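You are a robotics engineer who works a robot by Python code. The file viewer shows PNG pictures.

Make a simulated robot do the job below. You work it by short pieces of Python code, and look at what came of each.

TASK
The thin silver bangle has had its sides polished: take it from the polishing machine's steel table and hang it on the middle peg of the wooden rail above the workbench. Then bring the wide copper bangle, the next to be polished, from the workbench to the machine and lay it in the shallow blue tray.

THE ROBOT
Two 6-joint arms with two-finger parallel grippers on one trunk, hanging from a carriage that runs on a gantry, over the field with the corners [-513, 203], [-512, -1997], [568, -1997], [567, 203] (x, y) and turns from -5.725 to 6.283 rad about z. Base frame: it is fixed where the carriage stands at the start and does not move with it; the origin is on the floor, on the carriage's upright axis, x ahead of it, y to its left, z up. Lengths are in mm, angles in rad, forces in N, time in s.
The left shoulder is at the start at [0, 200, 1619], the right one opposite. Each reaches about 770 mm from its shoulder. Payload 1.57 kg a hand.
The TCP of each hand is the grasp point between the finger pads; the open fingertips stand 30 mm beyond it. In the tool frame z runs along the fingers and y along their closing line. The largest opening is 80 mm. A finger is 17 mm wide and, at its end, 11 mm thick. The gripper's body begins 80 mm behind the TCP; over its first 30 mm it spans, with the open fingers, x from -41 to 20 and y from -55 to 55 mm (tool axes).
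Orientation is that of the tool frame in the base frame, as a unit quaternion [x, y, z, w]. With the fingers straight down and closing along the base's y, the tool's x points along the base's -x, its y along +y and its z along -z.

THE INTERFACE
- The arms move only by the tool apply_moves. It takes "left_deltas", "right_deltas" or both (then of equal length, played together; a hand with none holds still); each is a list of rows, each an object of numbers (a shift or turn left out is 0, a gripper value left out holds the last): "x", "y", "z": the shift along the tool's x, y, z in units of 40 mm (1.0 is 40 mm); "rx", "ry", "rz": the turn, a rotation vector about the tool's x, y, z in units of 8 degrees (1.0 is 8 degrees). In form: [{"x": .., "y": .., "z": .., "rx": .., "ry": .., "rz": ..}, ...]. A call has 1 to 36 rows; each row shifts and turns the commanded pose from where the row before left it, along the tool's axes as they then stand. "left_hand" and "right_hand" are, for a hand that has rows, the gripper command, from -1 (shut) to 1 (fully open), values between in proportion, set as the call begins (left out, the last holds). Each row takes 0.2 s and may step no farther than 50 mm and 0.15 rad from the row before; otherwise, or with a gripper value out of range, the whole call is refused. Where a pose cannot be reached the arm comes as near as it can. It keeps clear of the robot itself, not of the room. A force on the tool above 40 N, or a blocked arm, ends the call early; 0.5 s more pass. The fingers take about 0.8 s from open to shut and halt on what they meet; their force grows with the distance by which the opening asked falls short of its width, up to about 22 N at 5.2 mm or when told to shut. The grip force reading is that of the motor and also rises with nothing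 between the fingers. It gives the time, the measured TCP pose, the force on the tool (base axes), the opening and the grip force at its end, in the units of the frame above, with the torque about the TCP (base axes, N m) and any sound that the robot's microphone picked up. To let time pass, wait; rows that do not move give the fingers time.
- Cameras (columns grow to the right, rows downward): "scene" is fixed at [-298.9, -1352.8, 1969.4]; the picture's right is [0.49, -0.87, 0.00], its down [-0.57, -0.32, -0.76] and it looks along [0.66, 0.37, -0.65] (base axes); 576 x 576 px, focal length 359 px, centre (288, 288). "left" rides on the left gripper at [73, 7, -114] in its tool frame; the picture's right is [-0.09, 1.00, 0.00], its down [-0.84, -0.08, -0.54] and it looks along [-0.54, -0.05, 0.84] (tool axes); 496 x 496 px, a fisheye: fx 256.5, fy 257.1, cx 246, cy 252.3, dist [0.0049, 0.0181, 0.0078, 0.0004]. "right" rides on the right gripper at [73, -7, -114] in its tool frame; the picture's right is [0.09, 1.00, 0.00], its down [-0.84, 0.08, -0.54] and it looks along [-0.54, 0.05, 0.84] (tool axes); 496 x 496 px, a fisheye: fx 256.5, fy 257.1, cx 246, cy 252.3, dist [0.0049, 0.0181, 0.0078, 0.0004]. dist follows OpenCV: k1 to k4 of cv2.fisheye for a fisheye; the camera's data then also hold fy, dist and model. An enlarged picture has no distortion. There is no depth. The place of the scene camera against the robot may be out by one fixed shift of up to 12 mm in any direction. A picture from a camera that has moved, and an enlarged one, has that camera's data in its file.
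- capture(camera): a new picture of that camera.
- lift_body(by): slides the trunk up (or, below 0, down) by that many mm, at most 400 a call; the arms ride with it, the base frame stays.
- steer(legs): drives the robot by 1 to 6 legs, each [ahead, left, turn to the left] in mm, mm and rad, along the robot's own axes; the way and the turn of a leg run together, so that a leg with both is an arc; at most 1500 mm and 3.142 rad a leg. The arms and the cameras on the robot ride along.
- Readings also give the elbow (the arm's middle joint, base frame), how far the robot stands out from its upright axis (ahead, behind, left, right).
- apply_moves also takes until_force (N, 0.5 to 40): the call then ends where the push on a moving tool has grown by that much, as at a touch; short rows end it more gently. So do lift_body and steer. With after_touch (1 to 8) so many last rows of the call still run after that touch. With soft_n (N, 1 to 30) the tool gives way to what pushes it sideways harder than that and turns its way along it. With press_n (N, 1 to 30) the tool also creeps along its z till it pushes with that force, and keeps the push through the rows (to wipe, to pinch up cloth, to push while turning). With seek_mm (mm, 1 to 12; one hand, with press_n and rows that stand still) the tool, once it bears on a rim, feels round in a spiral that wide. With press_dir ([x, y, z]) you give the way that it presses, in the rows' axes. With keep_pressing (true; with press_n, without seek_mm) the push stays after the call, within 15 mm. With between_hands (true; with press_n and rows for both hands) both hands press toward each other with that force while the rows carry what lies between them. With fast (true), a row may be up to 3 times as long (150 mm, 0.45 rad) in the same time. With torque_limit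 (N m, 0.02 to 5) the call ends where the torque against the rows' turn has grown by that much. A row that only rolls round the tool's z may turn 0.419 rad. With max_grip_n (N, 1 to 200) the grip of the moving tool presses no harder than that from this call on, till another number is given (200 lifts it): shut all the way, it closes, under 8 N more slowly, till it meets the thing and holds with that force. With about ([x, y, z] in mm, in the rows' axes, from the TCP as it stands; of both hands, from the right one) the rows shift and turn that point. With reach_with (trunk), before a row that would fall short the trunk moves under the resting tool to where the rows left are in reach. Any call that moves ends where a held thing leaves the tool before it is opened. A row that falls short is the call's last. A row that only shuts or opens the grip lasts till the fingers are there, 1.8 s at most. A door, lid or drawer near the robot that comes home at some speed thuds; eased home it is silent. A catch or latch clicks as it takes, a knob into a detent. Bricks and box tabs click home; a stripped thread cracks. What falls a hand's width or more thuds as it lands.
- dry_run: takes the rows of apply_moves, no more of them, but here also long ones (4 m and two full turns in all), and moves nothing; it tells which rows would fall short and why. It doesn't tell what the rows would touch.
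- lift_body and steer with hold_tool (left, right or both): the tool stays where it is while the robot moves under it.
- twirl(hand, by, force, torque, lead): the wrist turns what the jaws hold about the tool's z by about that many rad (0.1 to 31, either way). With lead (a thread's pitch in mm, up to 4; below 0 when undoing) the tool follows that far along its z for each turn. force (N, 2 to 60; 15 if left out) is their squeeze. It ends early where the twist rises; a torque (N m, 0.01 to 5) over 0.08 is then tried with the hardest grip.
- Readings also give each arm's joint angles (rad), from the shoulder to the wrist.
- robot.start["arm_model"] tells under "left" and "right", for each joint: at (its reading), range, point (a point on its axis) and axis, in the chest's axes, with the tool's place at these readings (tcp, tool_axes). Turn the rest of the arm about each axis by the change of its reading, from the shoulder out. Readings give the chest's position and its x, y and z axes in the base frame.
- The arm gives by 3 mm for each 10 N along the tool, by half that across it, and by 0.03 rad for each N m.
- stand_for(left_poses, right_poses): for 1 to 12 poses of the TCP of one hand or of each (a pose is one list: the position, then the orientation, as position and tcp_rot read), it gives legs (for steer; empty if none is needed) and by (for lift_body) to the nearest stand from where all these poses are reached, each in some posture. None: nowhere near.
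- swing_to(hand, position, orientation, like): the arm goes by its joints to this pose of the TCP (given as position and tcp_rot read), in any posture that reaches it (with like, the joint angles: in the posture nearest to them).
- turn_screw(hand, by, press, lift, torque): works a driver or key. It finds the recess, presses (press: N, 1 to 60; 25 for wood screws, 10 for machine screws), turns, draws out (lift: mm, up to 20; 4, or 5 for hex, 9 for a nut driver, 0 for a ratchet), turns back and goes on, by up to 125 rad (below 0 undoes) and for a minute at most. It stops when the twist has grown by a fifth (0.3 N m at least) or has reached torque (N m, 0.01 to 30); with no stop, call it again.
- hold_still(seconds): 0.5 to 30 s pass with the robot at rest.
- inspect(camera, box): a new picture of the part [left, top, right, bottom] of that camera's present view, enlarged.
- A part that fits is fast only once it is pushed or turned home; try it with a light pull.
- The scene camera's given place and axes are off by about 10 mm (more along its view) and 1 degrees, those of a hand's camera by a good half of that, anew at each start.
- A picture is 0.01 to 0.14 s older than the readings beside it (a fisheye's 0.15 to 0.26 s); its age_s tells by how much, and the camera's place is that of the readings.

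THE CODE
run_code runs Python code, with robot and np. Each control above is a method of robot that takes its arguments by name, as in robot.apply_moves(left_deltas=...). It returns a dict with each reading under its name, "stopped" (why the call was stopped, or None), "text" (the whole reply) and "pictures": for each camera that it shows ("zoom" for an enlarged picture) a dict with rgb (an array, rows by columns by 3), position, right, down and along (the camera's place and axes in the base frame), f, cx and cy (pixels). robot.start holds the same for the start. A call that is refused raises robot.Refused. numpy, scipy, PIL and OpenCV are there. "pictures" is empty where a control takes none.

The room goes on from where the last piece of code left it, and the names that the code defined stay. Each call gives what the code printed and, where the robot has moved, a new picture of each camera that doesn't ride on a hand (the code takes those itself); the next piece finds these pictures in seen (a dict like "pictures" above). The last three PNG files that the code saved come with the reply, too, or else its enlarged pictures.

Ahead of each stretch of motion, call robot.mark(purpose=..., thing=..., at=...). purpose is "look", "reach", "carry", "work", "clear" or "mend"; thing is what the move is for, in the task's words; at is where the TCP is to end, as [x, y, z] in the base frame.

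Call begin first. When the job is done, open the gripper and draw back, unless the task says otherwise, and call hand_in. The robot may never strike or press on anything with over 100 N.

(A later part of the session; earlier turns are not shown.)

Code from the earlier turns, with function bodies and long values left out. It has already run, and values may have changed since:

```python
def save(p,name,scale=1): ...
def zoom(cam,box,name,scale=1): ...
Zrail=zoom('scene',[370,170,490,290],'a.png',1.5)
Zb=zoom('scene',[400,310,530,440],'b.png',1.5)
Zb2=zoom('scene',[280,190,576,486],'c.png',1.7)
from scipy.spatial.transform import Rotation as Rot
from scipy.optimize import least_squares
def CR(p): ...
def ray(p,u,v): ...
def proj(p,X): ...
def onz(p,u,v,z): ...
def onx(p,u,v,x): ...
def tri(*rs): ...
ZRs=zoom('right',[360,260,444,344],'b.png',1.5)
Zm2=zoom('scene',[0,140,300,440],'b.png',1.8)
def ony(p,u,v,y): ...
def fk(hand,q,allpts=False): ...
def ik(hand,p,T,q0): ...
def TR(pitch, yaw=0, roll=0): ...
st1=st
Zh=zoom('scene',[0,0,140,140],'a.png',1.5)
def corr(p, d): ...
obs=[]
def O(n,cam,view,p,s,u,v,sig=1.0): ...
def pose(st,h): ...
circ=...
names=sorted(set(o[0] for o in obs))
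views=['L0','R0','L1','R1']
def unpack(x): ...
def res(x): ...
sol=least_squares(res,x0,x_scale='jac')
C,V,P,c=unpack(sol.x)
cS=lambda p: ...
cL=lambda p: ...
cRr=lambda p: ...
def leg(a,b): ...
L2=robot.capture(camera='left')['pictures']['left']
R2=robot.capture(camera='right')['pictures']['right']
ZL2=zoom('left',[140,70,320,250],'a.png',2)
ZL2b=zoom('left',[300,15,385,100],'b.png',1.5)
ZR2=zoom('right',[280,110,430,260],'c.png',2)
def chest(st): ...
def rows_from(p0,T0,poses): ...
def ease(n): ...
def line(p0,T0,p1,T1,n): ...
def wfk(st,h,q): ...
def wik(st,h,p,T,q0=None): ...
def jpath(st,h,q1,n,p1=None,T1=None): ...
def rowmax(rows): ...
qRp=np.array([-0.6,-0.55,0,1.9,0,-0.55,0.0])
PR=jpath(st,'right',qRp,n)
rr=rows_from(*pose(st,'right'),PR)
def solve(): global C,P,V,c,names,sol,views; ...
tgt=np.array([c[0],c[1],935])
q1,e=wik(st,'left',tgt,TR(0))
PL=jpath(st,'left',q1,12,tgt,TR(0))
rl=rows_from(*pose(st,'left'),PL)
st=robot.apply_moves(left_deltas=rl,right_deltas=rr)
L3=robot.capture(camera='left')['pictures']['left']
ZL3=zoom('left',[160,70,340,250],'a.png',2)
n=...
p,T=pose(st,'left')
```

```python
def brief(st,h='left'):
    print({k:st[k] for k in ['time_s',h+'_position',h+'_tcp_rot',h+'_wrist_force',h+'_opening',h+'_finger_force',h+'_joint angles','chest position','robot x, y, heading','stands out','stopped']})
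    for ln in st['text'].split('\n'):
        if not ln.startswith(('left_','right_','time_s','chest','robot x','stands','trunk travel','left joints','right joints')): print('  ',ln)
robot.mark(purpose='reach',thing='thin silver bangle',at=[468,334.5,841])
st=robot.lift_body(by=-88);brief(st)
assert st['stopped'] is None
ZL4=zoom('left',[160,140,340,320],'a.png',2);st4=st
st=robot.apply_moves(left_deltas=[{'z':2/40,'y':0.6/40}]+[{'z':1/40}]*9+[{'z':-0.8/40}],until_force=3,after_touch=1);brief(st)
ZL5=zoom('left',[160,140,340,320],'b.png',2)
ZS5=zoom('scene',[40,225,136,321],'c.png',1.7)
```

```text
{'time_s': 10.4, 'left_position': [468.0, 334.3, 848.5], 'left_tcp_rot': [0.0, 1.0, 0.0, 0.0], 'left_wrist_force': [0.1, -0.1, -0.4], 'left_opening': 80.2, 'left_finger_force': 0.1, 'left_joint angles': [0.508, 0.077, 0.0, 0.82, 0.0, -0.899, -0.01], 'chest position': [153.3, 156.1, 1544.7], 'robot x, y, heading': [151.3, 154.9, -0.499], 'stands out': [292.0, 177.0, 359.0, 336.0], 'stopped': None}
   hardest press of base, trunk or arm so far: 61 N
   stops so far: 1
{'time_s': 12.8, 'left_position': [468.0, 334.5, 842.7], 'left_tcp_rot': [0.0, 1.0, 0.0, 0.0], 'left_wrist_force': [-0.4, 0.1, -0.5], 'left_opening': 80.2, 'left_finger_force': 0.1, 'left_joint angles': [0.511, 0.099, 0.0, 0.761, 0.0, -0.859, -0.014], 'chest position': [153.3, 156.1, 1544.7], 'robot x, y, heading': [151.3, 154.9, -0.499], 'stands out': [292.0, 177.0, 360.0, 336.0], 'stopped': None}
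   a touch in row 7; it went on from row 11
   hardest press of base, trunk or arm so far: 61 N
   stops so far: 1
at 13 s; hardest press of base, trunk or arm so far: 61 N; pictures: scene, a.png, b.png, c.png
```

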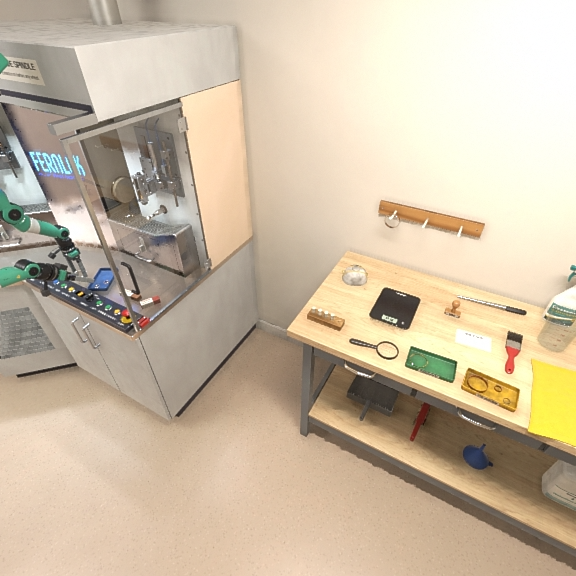

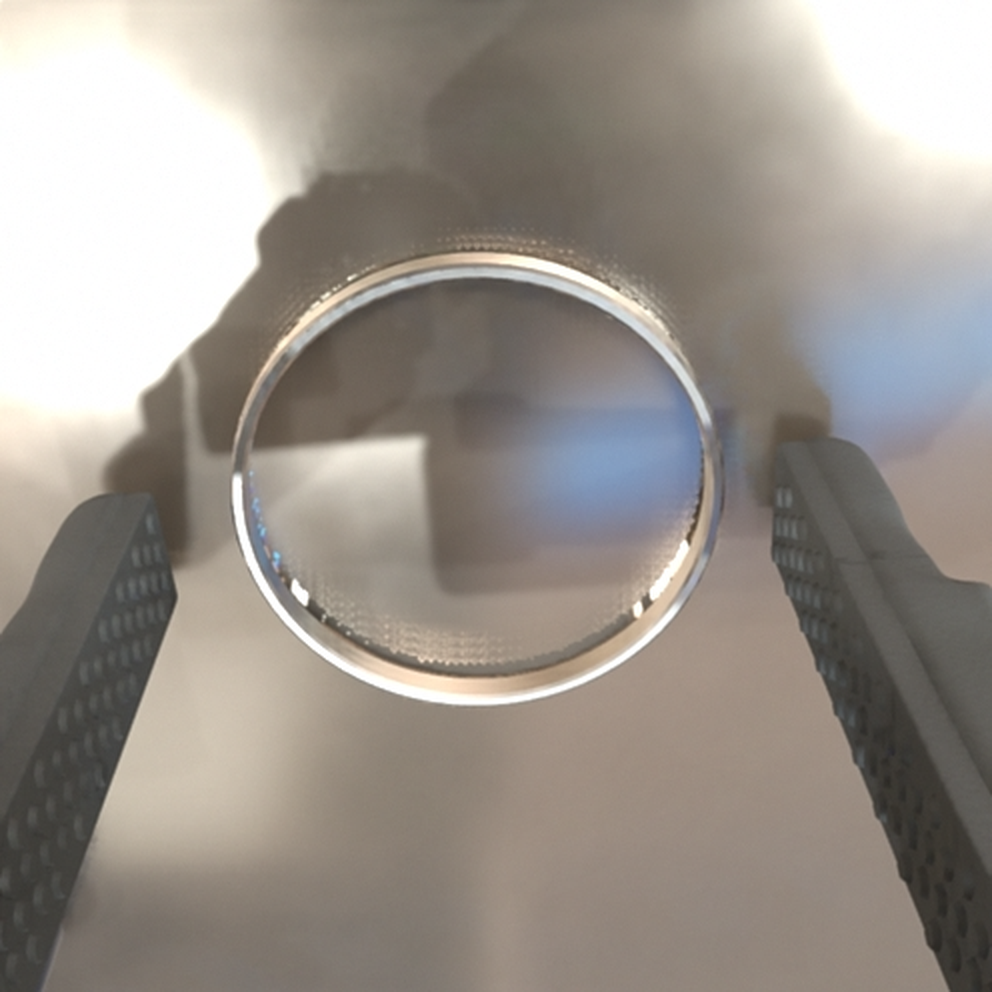

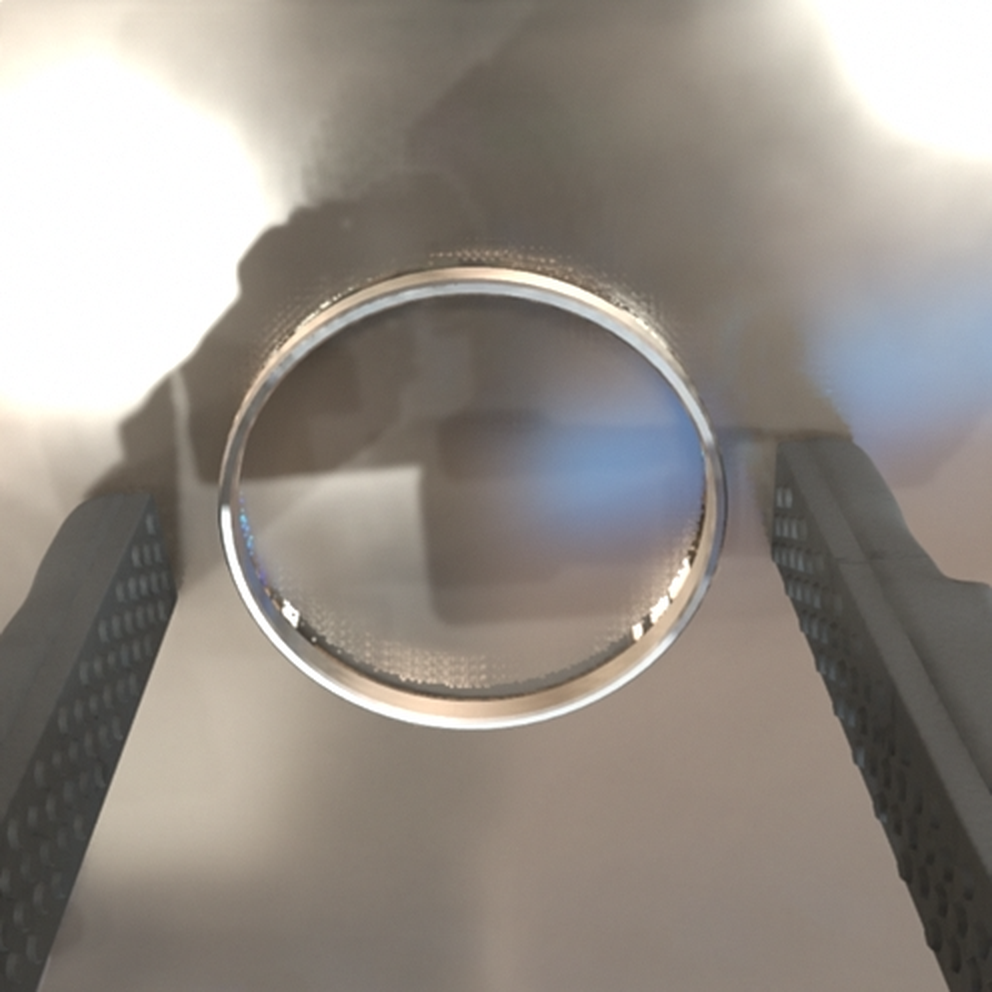

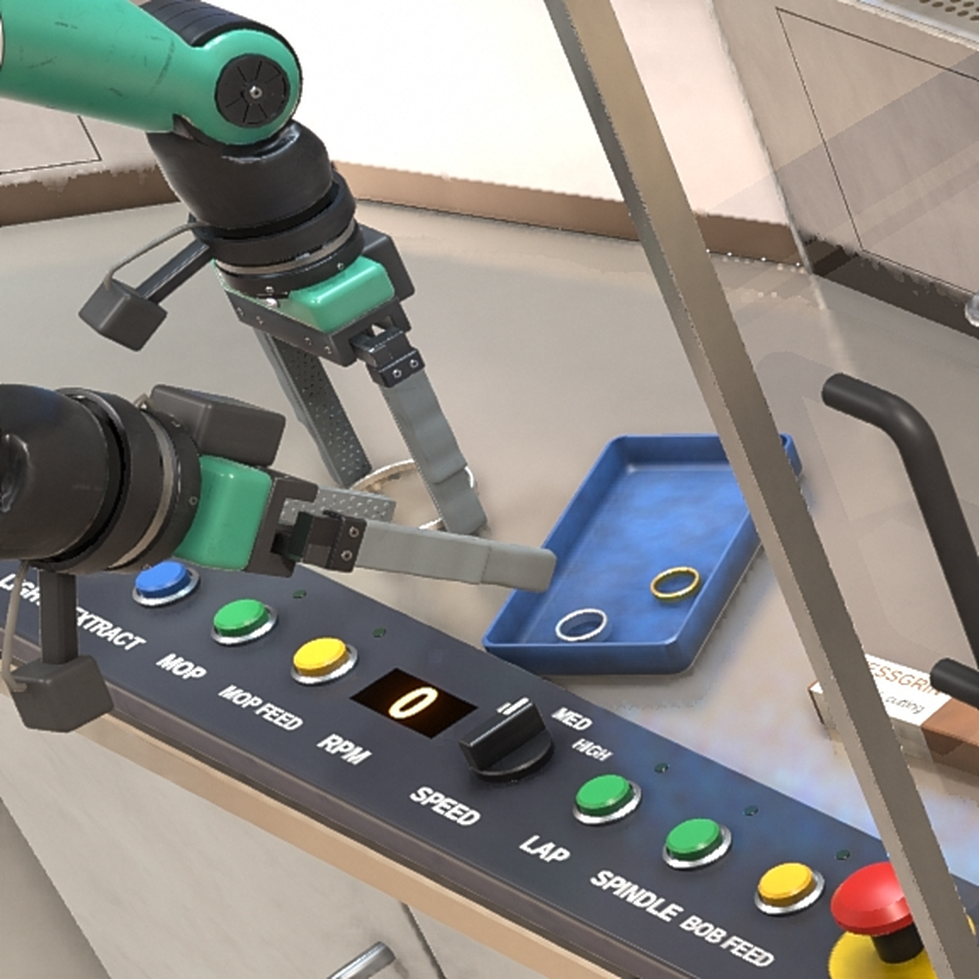

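```python
st=robot.apply_moves(left_deltas=[{}],left_hand=-1,max_grip_n=12);brief(st)
ZL6=zoom('left',[160,140,340,320],'b.png',2);st6=st
# rail from the corrected scene camera
print('wall',onz(cS(Zm2),884/1.8,648/1.8,0),onz(cS(Zm2),1030/1.8,710/1.8,0))
print('leg foot',onz(cS(Zb2),88/1.7,816/1.7,0))
for z in (880,900,920):
    print(z,'bench',onz(cS(Zb2),24/1.7,464/1.7,z),onz(cS(Zb2),222/1.7,203/1.7,z),onz(cS(Zb2),870/1.7,390/1.7,z),'copper',onz(cS(Zb),517/1.5,486/1.5,z+14),'bottle',onz(cS(Zb2),905/1.7,500/1.7,z))
for x in (1180,1200,1220):
    print(x,[onx(cS(Zrail),u/1.5,v/1.5,x) for u,v in [(189,297),(417,351),(661,408)]])
    y=onx(cS(Zrail),189/1.5,297/1.5,x)[1];print('  tip1',ony(cS(Zrail),146/1.5,349/1.5,y))
    y=onx(cS(Zrail),417/1.5,351/1.5,x)[1];print('  tip2',ony(cS(Zrail),384/1.5,408/1.5,y))
Zrail2=zoom('scene',[378,195,442,245],'a.png',1.7)
Zh2=zoom('scene',[0,0,140,140],'c.png',1.5)
```

```text
{'time_s': 14.0, 'left_position': [468.0, 334.5, 842.7], 'left_tcp_rot': [0.0, 1.0, 0.0, 0.0], 'left_wrist_force': [0.1, 0.3, -0.4], 'left_opening': 65.4, 'left_finger_force': 10.8, 'left_joint angles': [0.511, 0.098, 0.0, 0.761, 0.0, -0.86, -0.014], 'chest position': [153.4, 156.1, 1544.7], 'robot x, y, heading': [151.3, 154.9, -0.499], 'stands out': [292.0, 177.0, 355.0, 336.0], 'stopped': None}
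   hardest press of base, trunk or arm so far: 61 N
   stops so far: 1
wall [1216.873 -221.637    0.   ] [1215.852 -582.639    0.   ]
leg foot [ 639.468 -943.543    0.   ]
880 bench [ 591.952 -847.011  880.   ] [1249.673 -846.988  880.   ] [ 1257.698 -1770.112   880.   ] copper [  686.068 -1568.285   894.   ] bottle [ 1058.25  -1809.732   880.   ]
900 bench [ 575.698 -856.191  900.   ] [1221.396 -856.168  900.   ] [ 1229.275 -1762.417   900.   ] copper [  667.861 -1564.228   914.   ] bottle [ 1033.473 -1801.313   900.   ]
920 bench [ 559.444 -865.37   920.   ] [1193.119 -865.348  920.   ] [ 1200.851 -1754.723   920.   ] copper [  649.654 -1560.171   934.   ] bottle [ 1008.695 -1792.894   920.   ]
1180 [array([ 1180.   , -1070.335,  1209.262]), array([ 1180.   , -1207.434,  1209.235]), array([ 1180.   , -1344.528,  1209.686])]
  tip1 [ 1084.578 -1070.335  1220.243]
  tip2 [ 1087.803 -1207.434  1218.184]
1200 [array([ 1200.   , -1066.56 ,  1198.907]), array([ 1200.   , -1205.515,  1198.88 ]), array([ 1200.   , -1344.465,  1199.337])]
  tip1 [ 1103.286 -1066.56   1210.037]
  tip2 [ 1106.555 -1205.515  1207.949]
1220 [array([ 1220.   , -1062.785,  1188.552]), array([ 1220.   , -1203.596,  1188.524]), array([ 1220.   , -1344.402,  1188.988])]
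  tip1 [ 1121.994 -1062.785  1199.83 ]
  tip2 [ 1125.307 -1203.596  1197.715]
at 14 s; hardest press of base, trunk or arm so far: 61 N; pictures: scene, b.png, a.png, c.png
```

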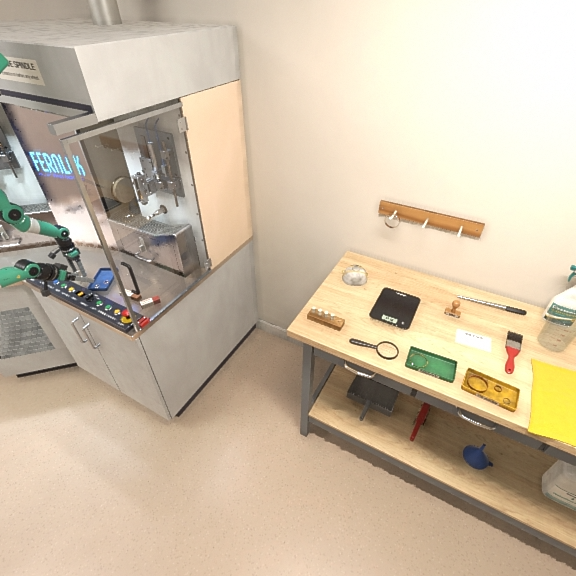

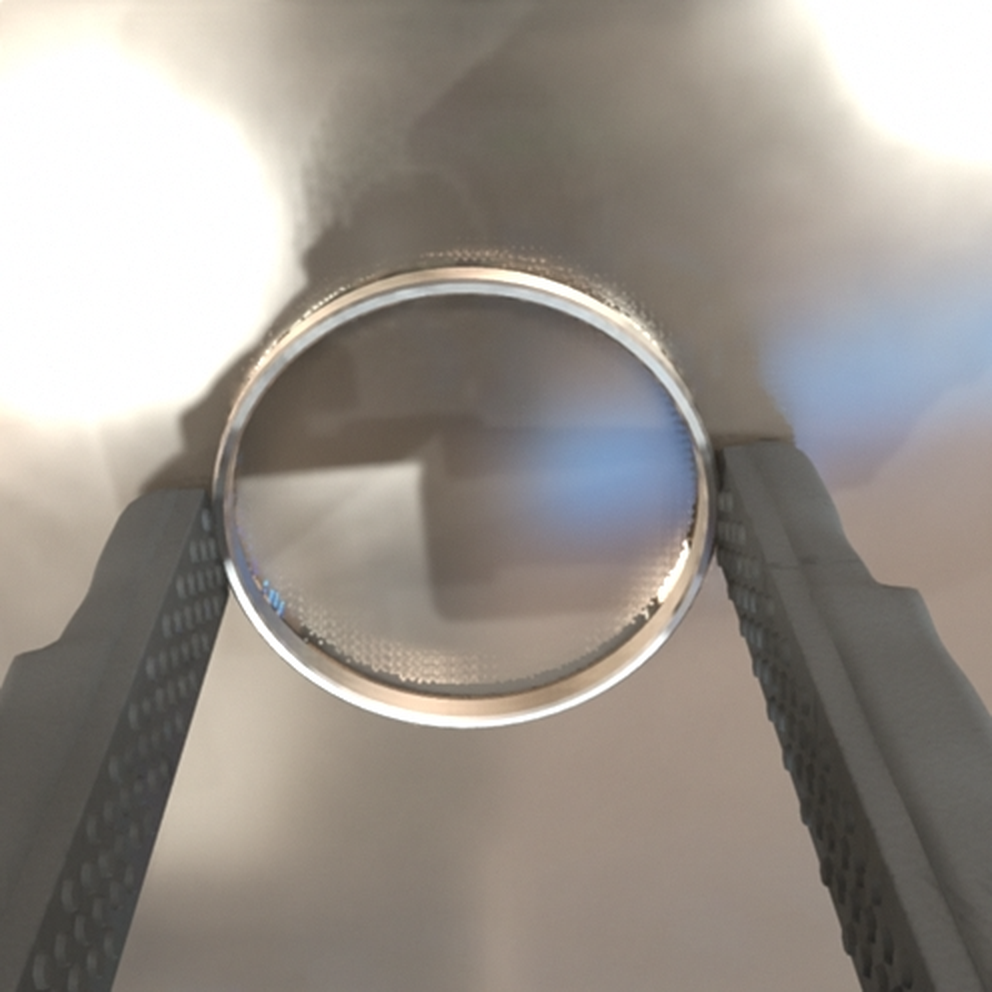

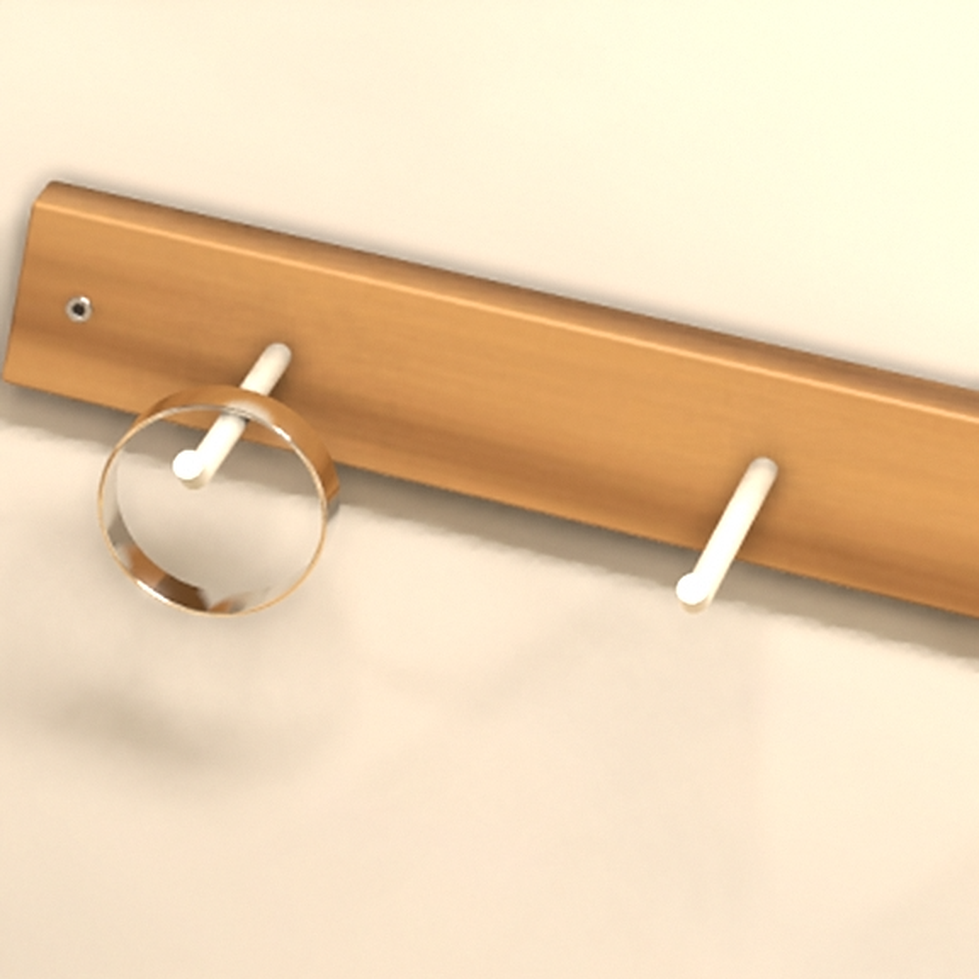

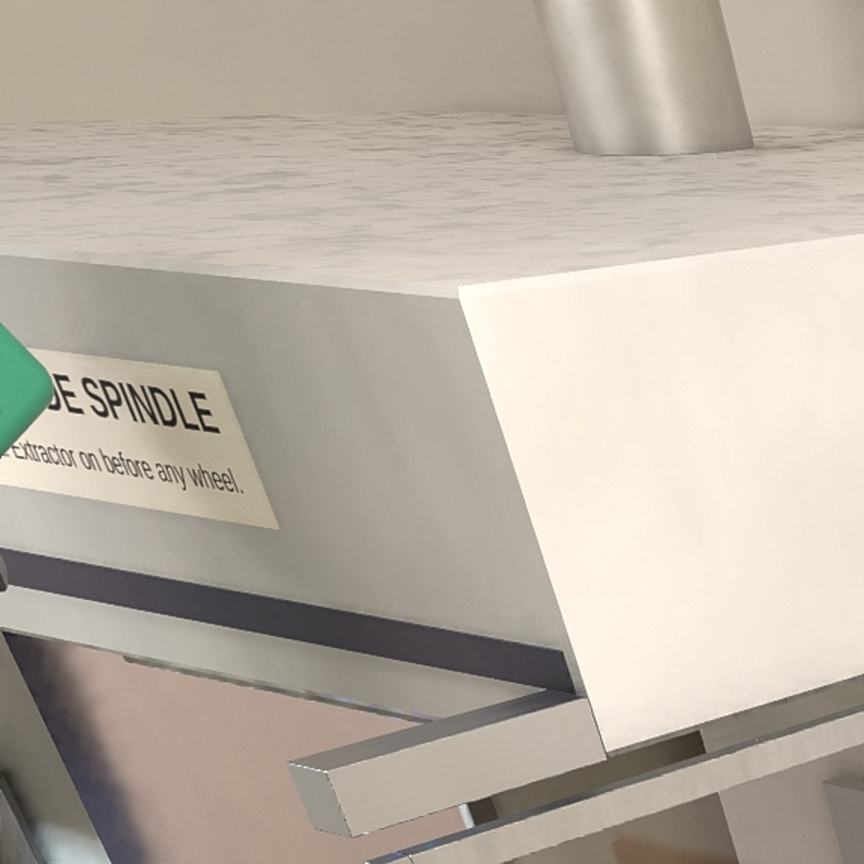

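```python
def tochest(st,r):
    cp,cR=chest(st);return cR.T@(r[0]-cp),cR.T@r[1]
print('head corner',tri(tochest(st1,ray(cS(Zh),5/1.5,152/1.5)),tochest(st6,ray(cS(Zh2),53/1.5,390/1.5))))
p0,T0=pose(st,'left')
pe=np.array([520,332,1205.]);n=20
PL=[]
for s in ease(n):
    z=p0[2]+(pe[2]-p0[2])*s;h=z-p0[2]
    u=max(0,(h-9)/(pe[2]-p0[2]-9))
    pitch=90*u**0.85
    PL.append((np.r_[p0[:2]+(pe[:2]-p0[:2])*u**0.85,z],TR(pitch)))
q=st['left_joint angles']
for p,T in PL:
    q,e=wik(st,'left',p,T,q);print(p,q,round(e,1))
rl=rows_from(p0,T0,PL);print(rowmax(rl));print(robot.dry_run(left_deltas=rl)['text'])
```

```text
head corner (array([285.71 ,   9.452, 246.076]), [0.4, 0.4])
[468.    334.5   850.748] [ 0.51   0.063  0.     0.858  0.    -0.921 -0.013] 0.0
[470.571 334.376 861.974] [ 0.511 -0.03   0.     1.032  0.001 -0.925 -0.014] 0.0
[473.349 334.243 876.027] [ 0.511 -0.116  0.     1.187  0.003 -0.91  -0.016] 0.0
[476.31  334.1   892.552] [ 0.512 -0.197  0.     1.326  0.005 -0.879 -0.017] 0.0
[479.439 333.95  911.197] [ 0.512 -0.273  0.     1.45   0.007 -0.831 -0.019] 0.0
[482.699 333.793 931.608] [ 0.513 -0.345  0.     1.558  0.01  -0.769 -0.022] 0.0
[486.048 333.632 953.432] [ 0.514 -0.412  0.     1.652  0.014 -0.695 -0.025] 0.0
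[489.445 333.469 976.316] [ 0.515 -0.473  0.     1.731  0.019 -0.61  -0.03 ] 0.0
[492.85  333.305 999.906] [ 0.516 -0.528  0.     1.797  0.026 -0.519 -0.037] 0.0
[ 496.223  333.143 1023.85 ] [ 0.517 -0.576  0.     1.85   0.037 -0.423 -0.047] 0.0
[ 499.526  332.984 1047.794] [ 0.518 -0.616  0.     1.894  0.053 -0.326 -0.062] 0.0
[ 502.722  332.831 1071.384] [ 0.518 -0.649  0.     1.928  0.081 -0.231 -0.089] 0.0
[ 505.774  332.684 1094.268] [ 0.518 -0.674  0.     1.955  0.137 -0.141 -0.145] 0.0
[ 508.644  332.546 1116.092] [ 0.517 -0.693  0.     1.977  0.328 -0.059 -0.334] 0.0
[ 511.296  332.418 1136.503] [ 0.516 -0.706  0.     1.994 -0.764  0.026  0.759] 0.0
[ 513.693  332.303 1155.148] [ 0.514 -0.713  0.     2.009 -0.191  0.086  0.187] 0.0
[ 515.8    332.202 1171.673] [ 0.511 -0.717  0.     2.021 -0.102  0.141  0.099] 0.0
[ 517.579  332.116 1185.726] [ 0.509 -0.718  0.     2.03  -0.066  0.186  0.064] 0.0
[ 518.991  332.048 1196.952] [ 0.507 -0.717  0.     2.037 -0.048  0.22   0.047] 0.0
[ 520.  332. 1205.] [ 0.506 -0.716  0.     2.043 -0.038  0.244  0.037] 0.0
(np.float64(24.180515877279486), np.float64(0.10285263202425872))
every row is in reach
at 14 s; hardest press of base, trunk or arm so far: 61 N; pictures: scene
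```

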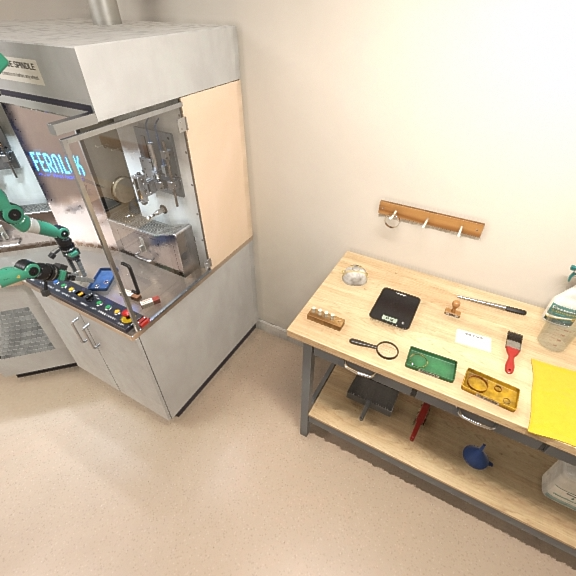

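```python
cp,cR=chest(st);sh=cp+cR@[0,199.6,0];print(sh,wfk(st,'left',st['left_joint angles'])[0],p0)
yaw0=np.arctan2(p0[1]-sh[1],p0[0]-sh[0]);r0=np.hypot(*(p0-sh)[:2]);re=305;ze=1205;n=18
PL=[]
for s in ease(n):
    z=p0[2]+(ze-p0[2])*s;h=z-p0[2]
    u=max(0,(h-9)/(ze-p0[2]-9))**0.85
    yw=yaw0*max(0,1-2*u);r=r0+(re-r0)*u
    PL.append((np.array([sh[0]+r*np.cos(yw),sh[1]+r*np.sin(yw),z]),TR(90*u)))
rl=rows_from(p0,T0,PL);print(rowmax(rl));t=robot.dry_run(left_deltas=rl)['text'];print(t);assert 'every row' in t
robot.mark(purpose='carry',thing='thin silver bangle',at=[1126,-1205,1177])
st=robot.apply_moves(left_deltas=rl);brief(st);st7=st
L7=robot.capture(camera='left')['pictures']['left'];save(L7,'l.png',2)
ZL7=zoom('left',[160,140,340,320],'b.png',2)
R7=robot.capture(camera='right')['pictures']['right'];save(R7,'r.png',2)
```

```text
[ 248.546  331.563 1544.7  ] [467.378 334.663 842.662] [468.  334.5 842.7]
(np.float64(27.295657002067095), np.float64(0.1143162755481891))
every row is in reach
{'time_s': 18.2, 'left_position': [553.0, 331.9, 1206.6], 'left_tcp_rot': [0.0, 0.708, 0.001, 0.706], 'left_wrist_force': [0.0, -0.5, -0.1], 'left_opening': 65.3, 'left_finger_force': 10.4, 'left_joint angles': [0.489, -0.614, 0.0, 2.021, 0.052, 0.162, -0.052], 'chest position': [153.3, 156.1, 1544.7], 'robot x, y, heading': [151.3, 154.9, -0.499], 'stands out': [315.0, 199.0, 397.0, 336.0], 'stopped': None}
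   hardest press of base, trunk or arm so far: 61 N
   stops so far: 1
at 18 s; hardest press of base, trunk or arm so far: 61 N; pictures: scene, l.png, b.png, r.png
```

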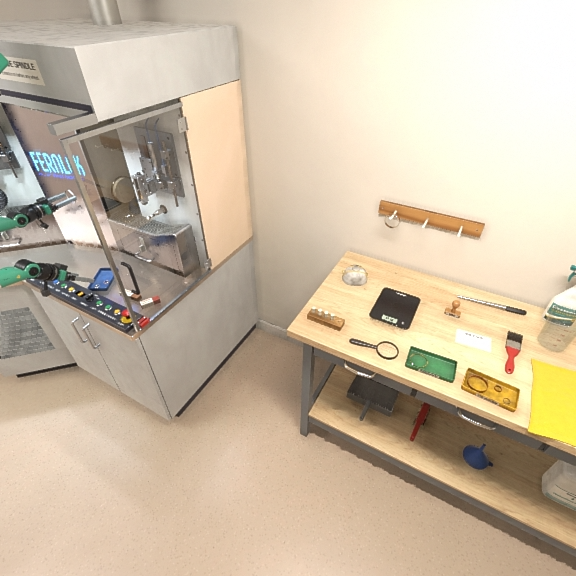

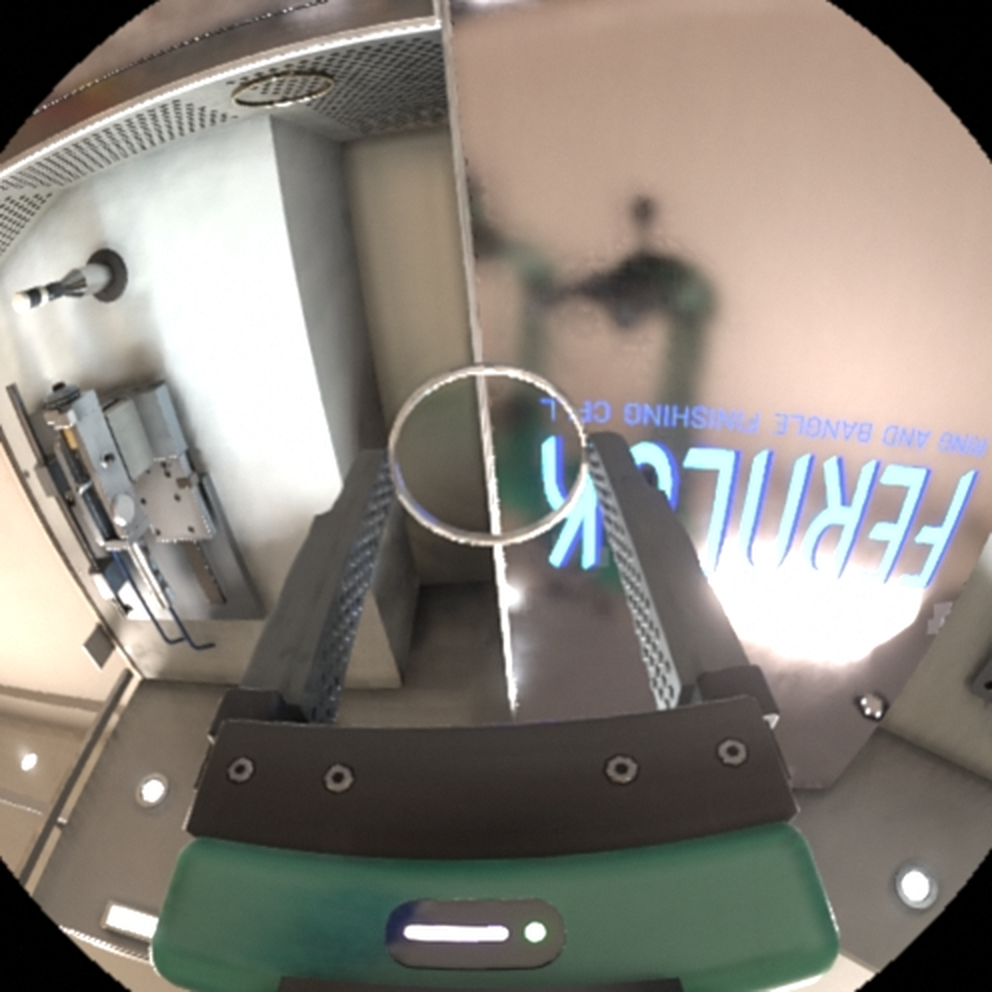

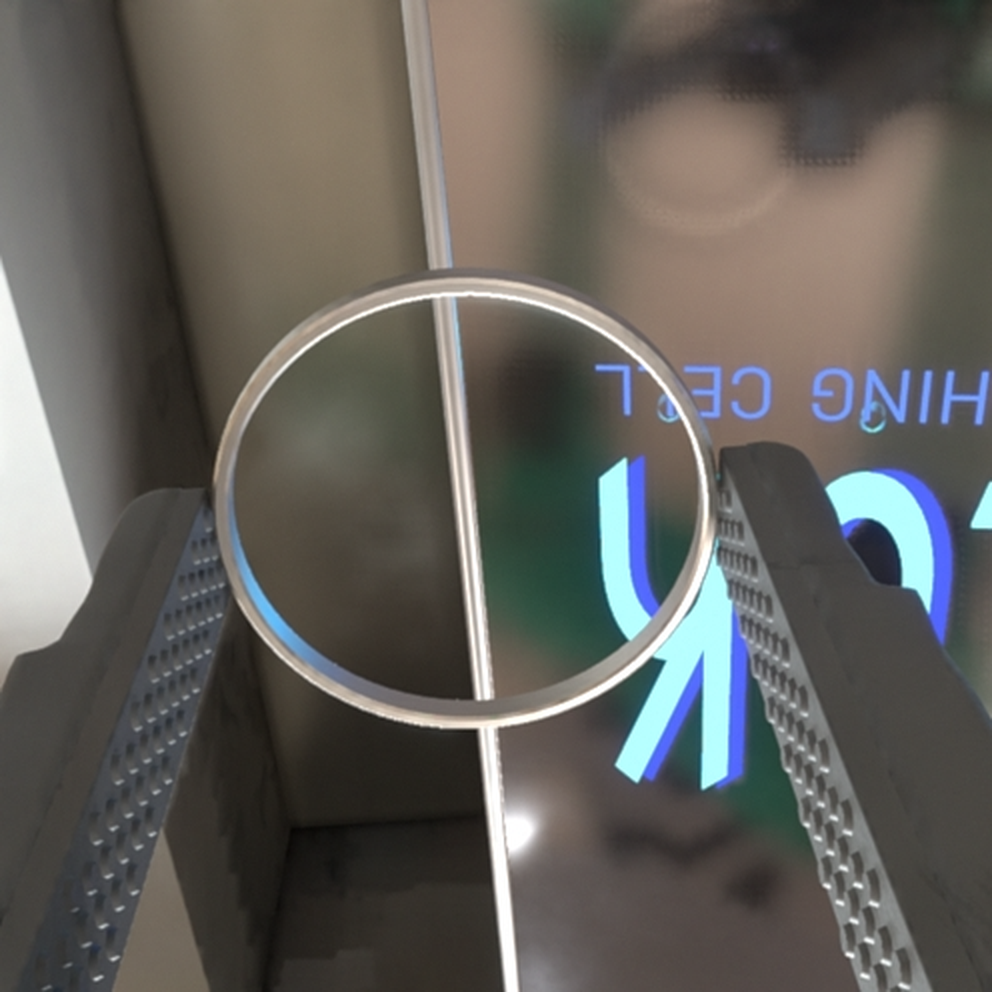

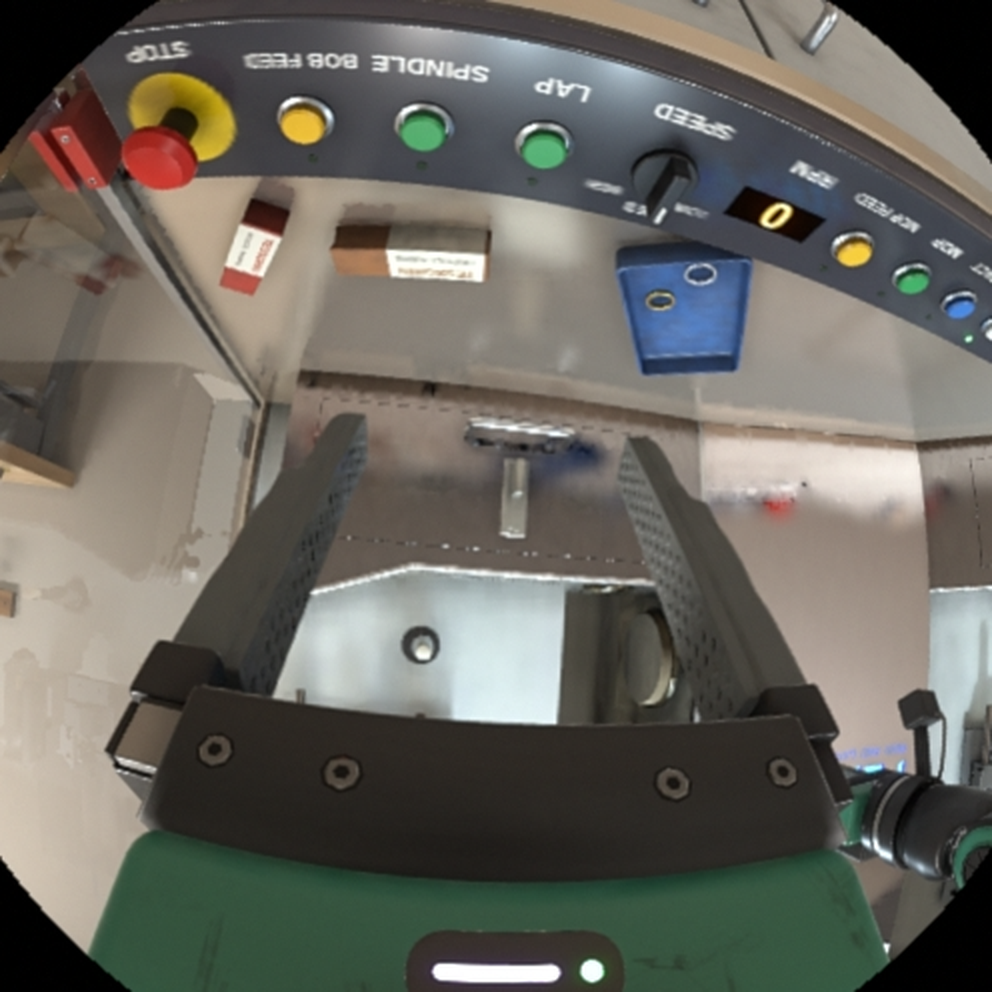

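```python
def legs(st,wps,hd=None):
    a=list(st['chest position'][:2])+[float(np.arctan2(st['chest axes'][0][1],st['chest axes'][0][0]))];out=[]
    for w in wps:
        b=list(w)+([a[2]] if len(w)==2 else []);out.append(leg(a,b));a=b
    return out
lg=legs(st,[(-165,-290),(-165,-520),(485,-1381)]);print(lg)
robot.mark(purpose='carry',thing='thin silver bangle',at=[1126,-1205,1177])
st=robot.steer(legs=lg);brief(st);st8=st
L8=robot.capture(camera='left')['pictures']['left'];save(L8,'l.png',2)
ZL8=zoom('left',[130,60,370,300],'b.png',2)
R8=robot.capture(camera='right')['pictures']['right'];save(R8,'r.png',2)
```

```text
[[-67.15965531420835, -543.8838853083228, 0.0], [109.63772736268162, -202.18696480917433, 0.0], [981.8243929792703, -447.0367561519828, 0.0]]
{'time_s': 27.7, 'left_position': [883.2, -1200.3, 1206.3], 'left_tcp_rot': [-0.006, 0.709, 0.008, 0.706], 'left_wrist_force': [0.2, 0.0, -0.3], 'left_opening': 65.3, 'left_finger_force': 10.3, 'left_joint angles': [0.49, -0.614, 0.0, 2.021, 0.052, 0.161, -0.054], 'chest position': [486.9, -1382.5, 1544.0], 'robot x, y, heading': [486.8, -1382.1, -0.478], 'stands out': [315.0, 199.0, 397.0, 336.0], 'stopped': None}
   hardest press of base, trunk or arm so far: 61 N
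   stops so far: 1
at 28 s; hardest press of base, trunk or arm so far: 61 N; pictures: scene, l.png, b.png, r.png
```

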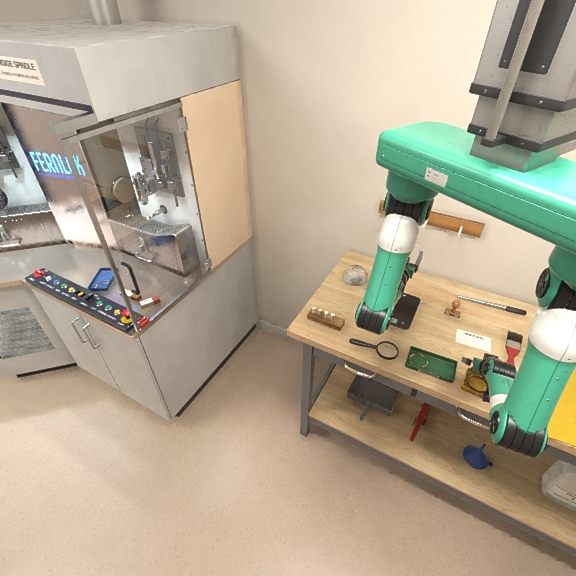

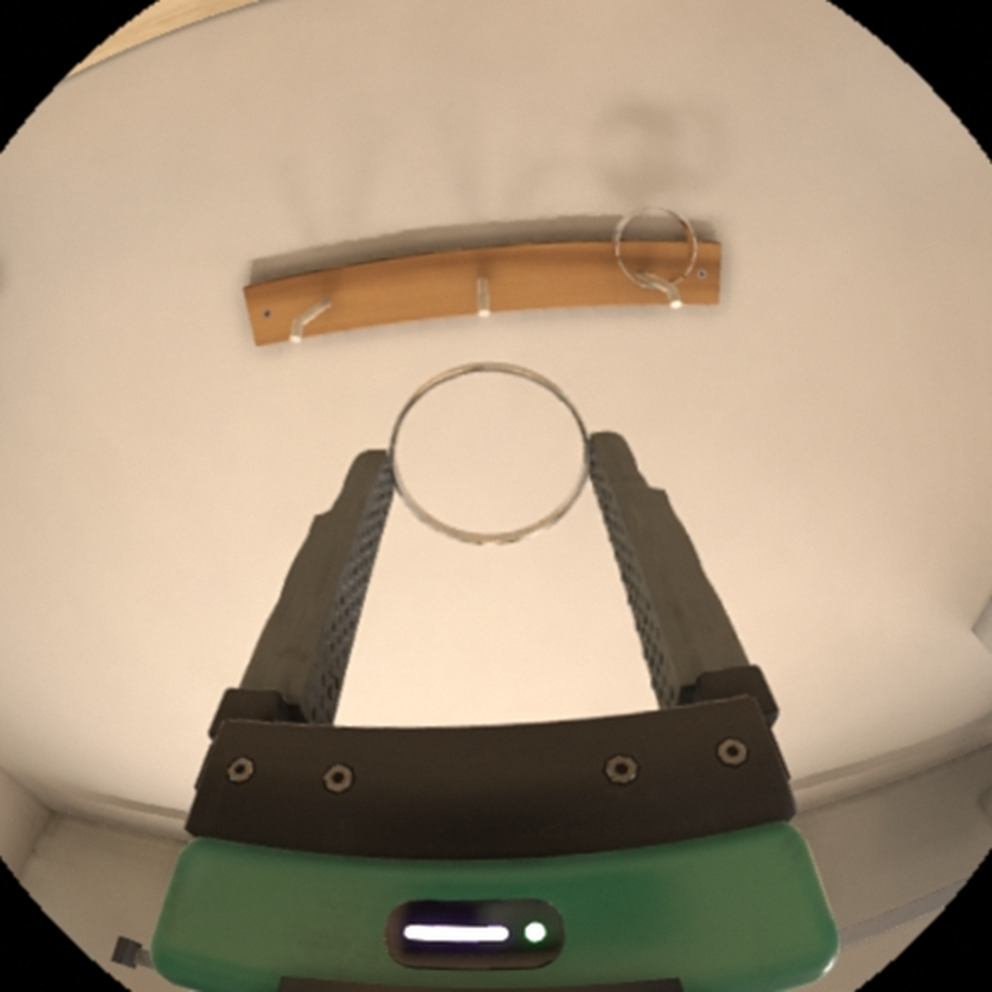

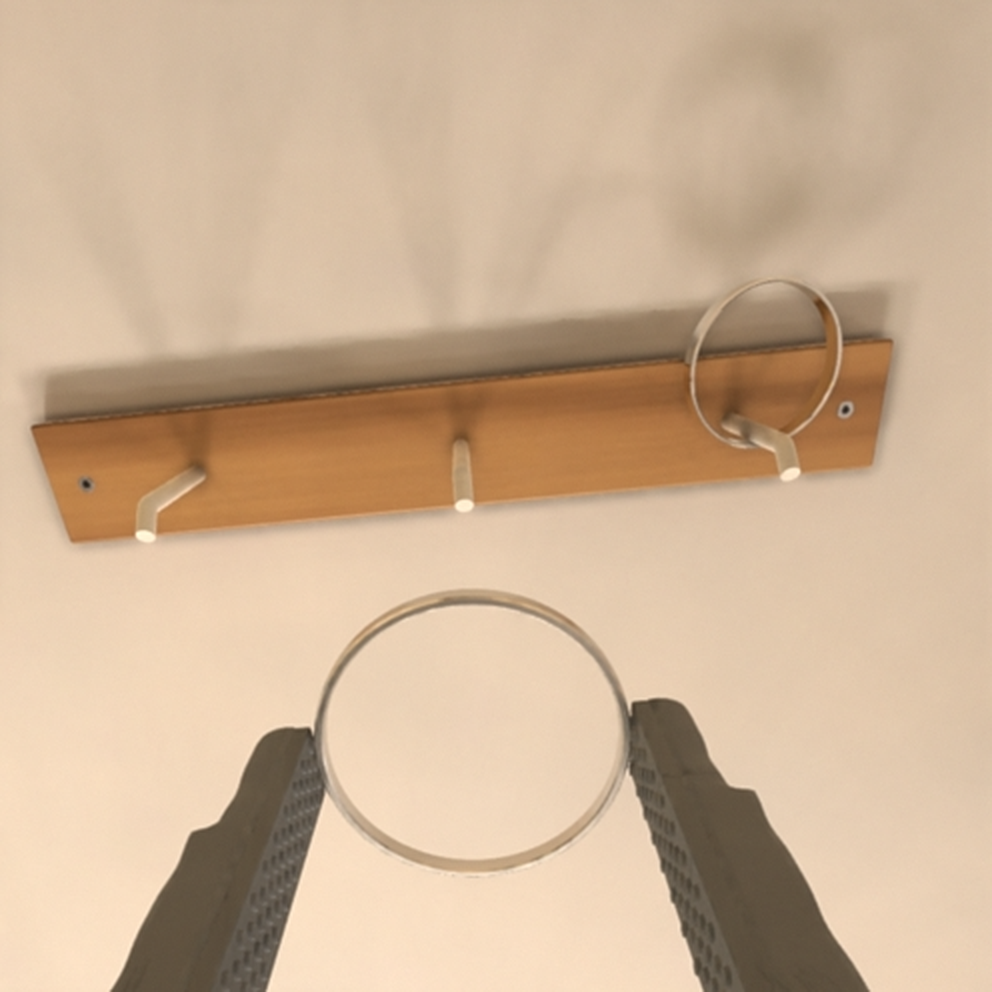

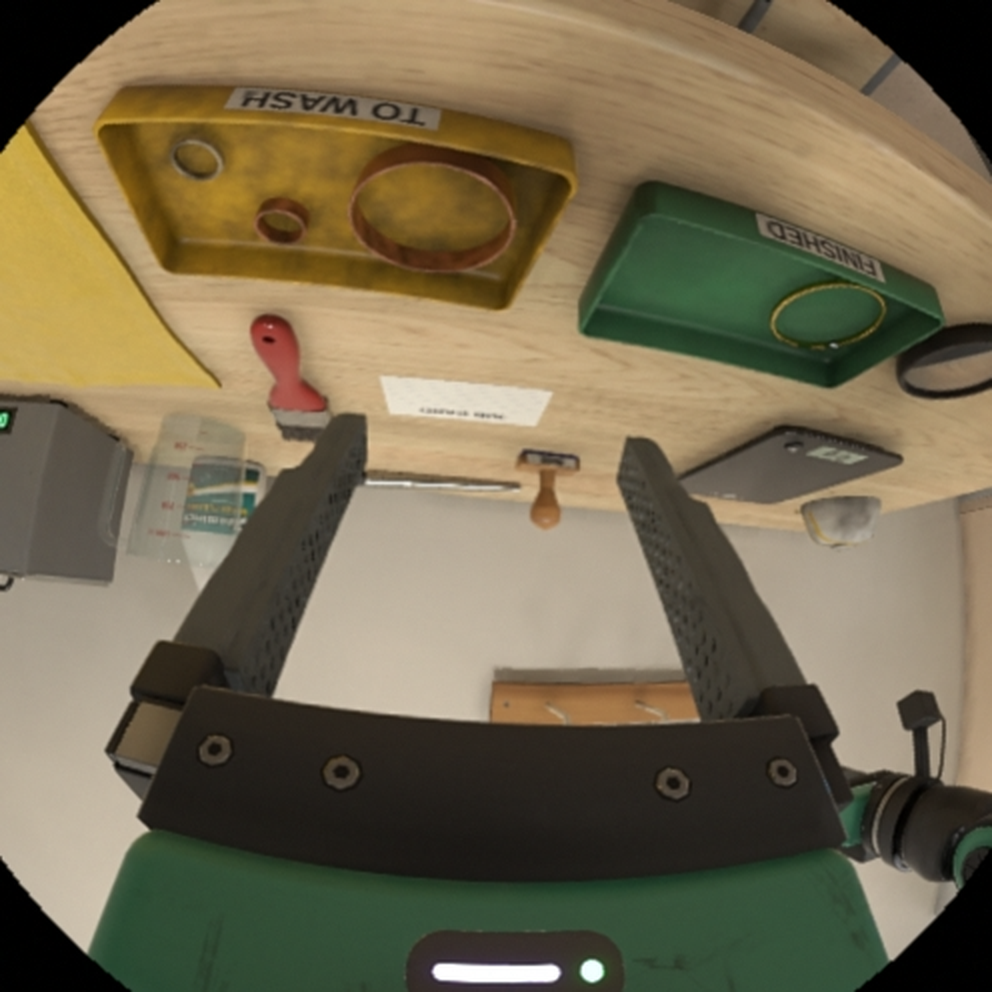

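```python
ZR8rail=zoom('right',[240,290,350,400],'a.png',2)
ZR8=zoom('right',[120,20,310,210],'b.png',2)
ZS8=zoom('scene',[400,190,500,290],'c.png',1.7)
for n,a,b in [('screwL',(845,409),(95,274)),('screwR',(86,484),(771,434)),('base2',(460,446),(417,351)),('tip2',(464,505),(383,406)),('base3',(198,473),(661,408)),('tip3',(145,536),(638,469)),('tip1',(790,473),(145,347))]:
    print(n,tri(ray(cL(ZL8),a[0]/2,a[1]/2),ray(cS(Zrail),b[0]/1.5,b[1]/1.5)))
```

```text
screwL (array([ 1214.701, -1002.264,  1191.428]), [0.8, 0.8])
screwR (array([ 1217.709, -1403.244,  1191.459]), [1.9, 1.9])
base2 (array([ 1215.895, -1202.157,  1190.948]), [1.9, 1.9])
tip2 (array([ 1121.543, -1201.334,  1201.131]), [1.8, 1.8])
base3 (array([ 1217.574, -1342.54 ,  1191.411]), [2.1, 2.1])
tip3 (array([ 1122.955, -1342.226,  1201.177]), [2.2, 2.2])
tip1 (array([ 1121.337, -1061.297,  1201.016]), [0.8, 0.8])
at 28 s; hardest press of base, trunk or arm so far: 61 N; pictures: a.png, b.png, c.png
```

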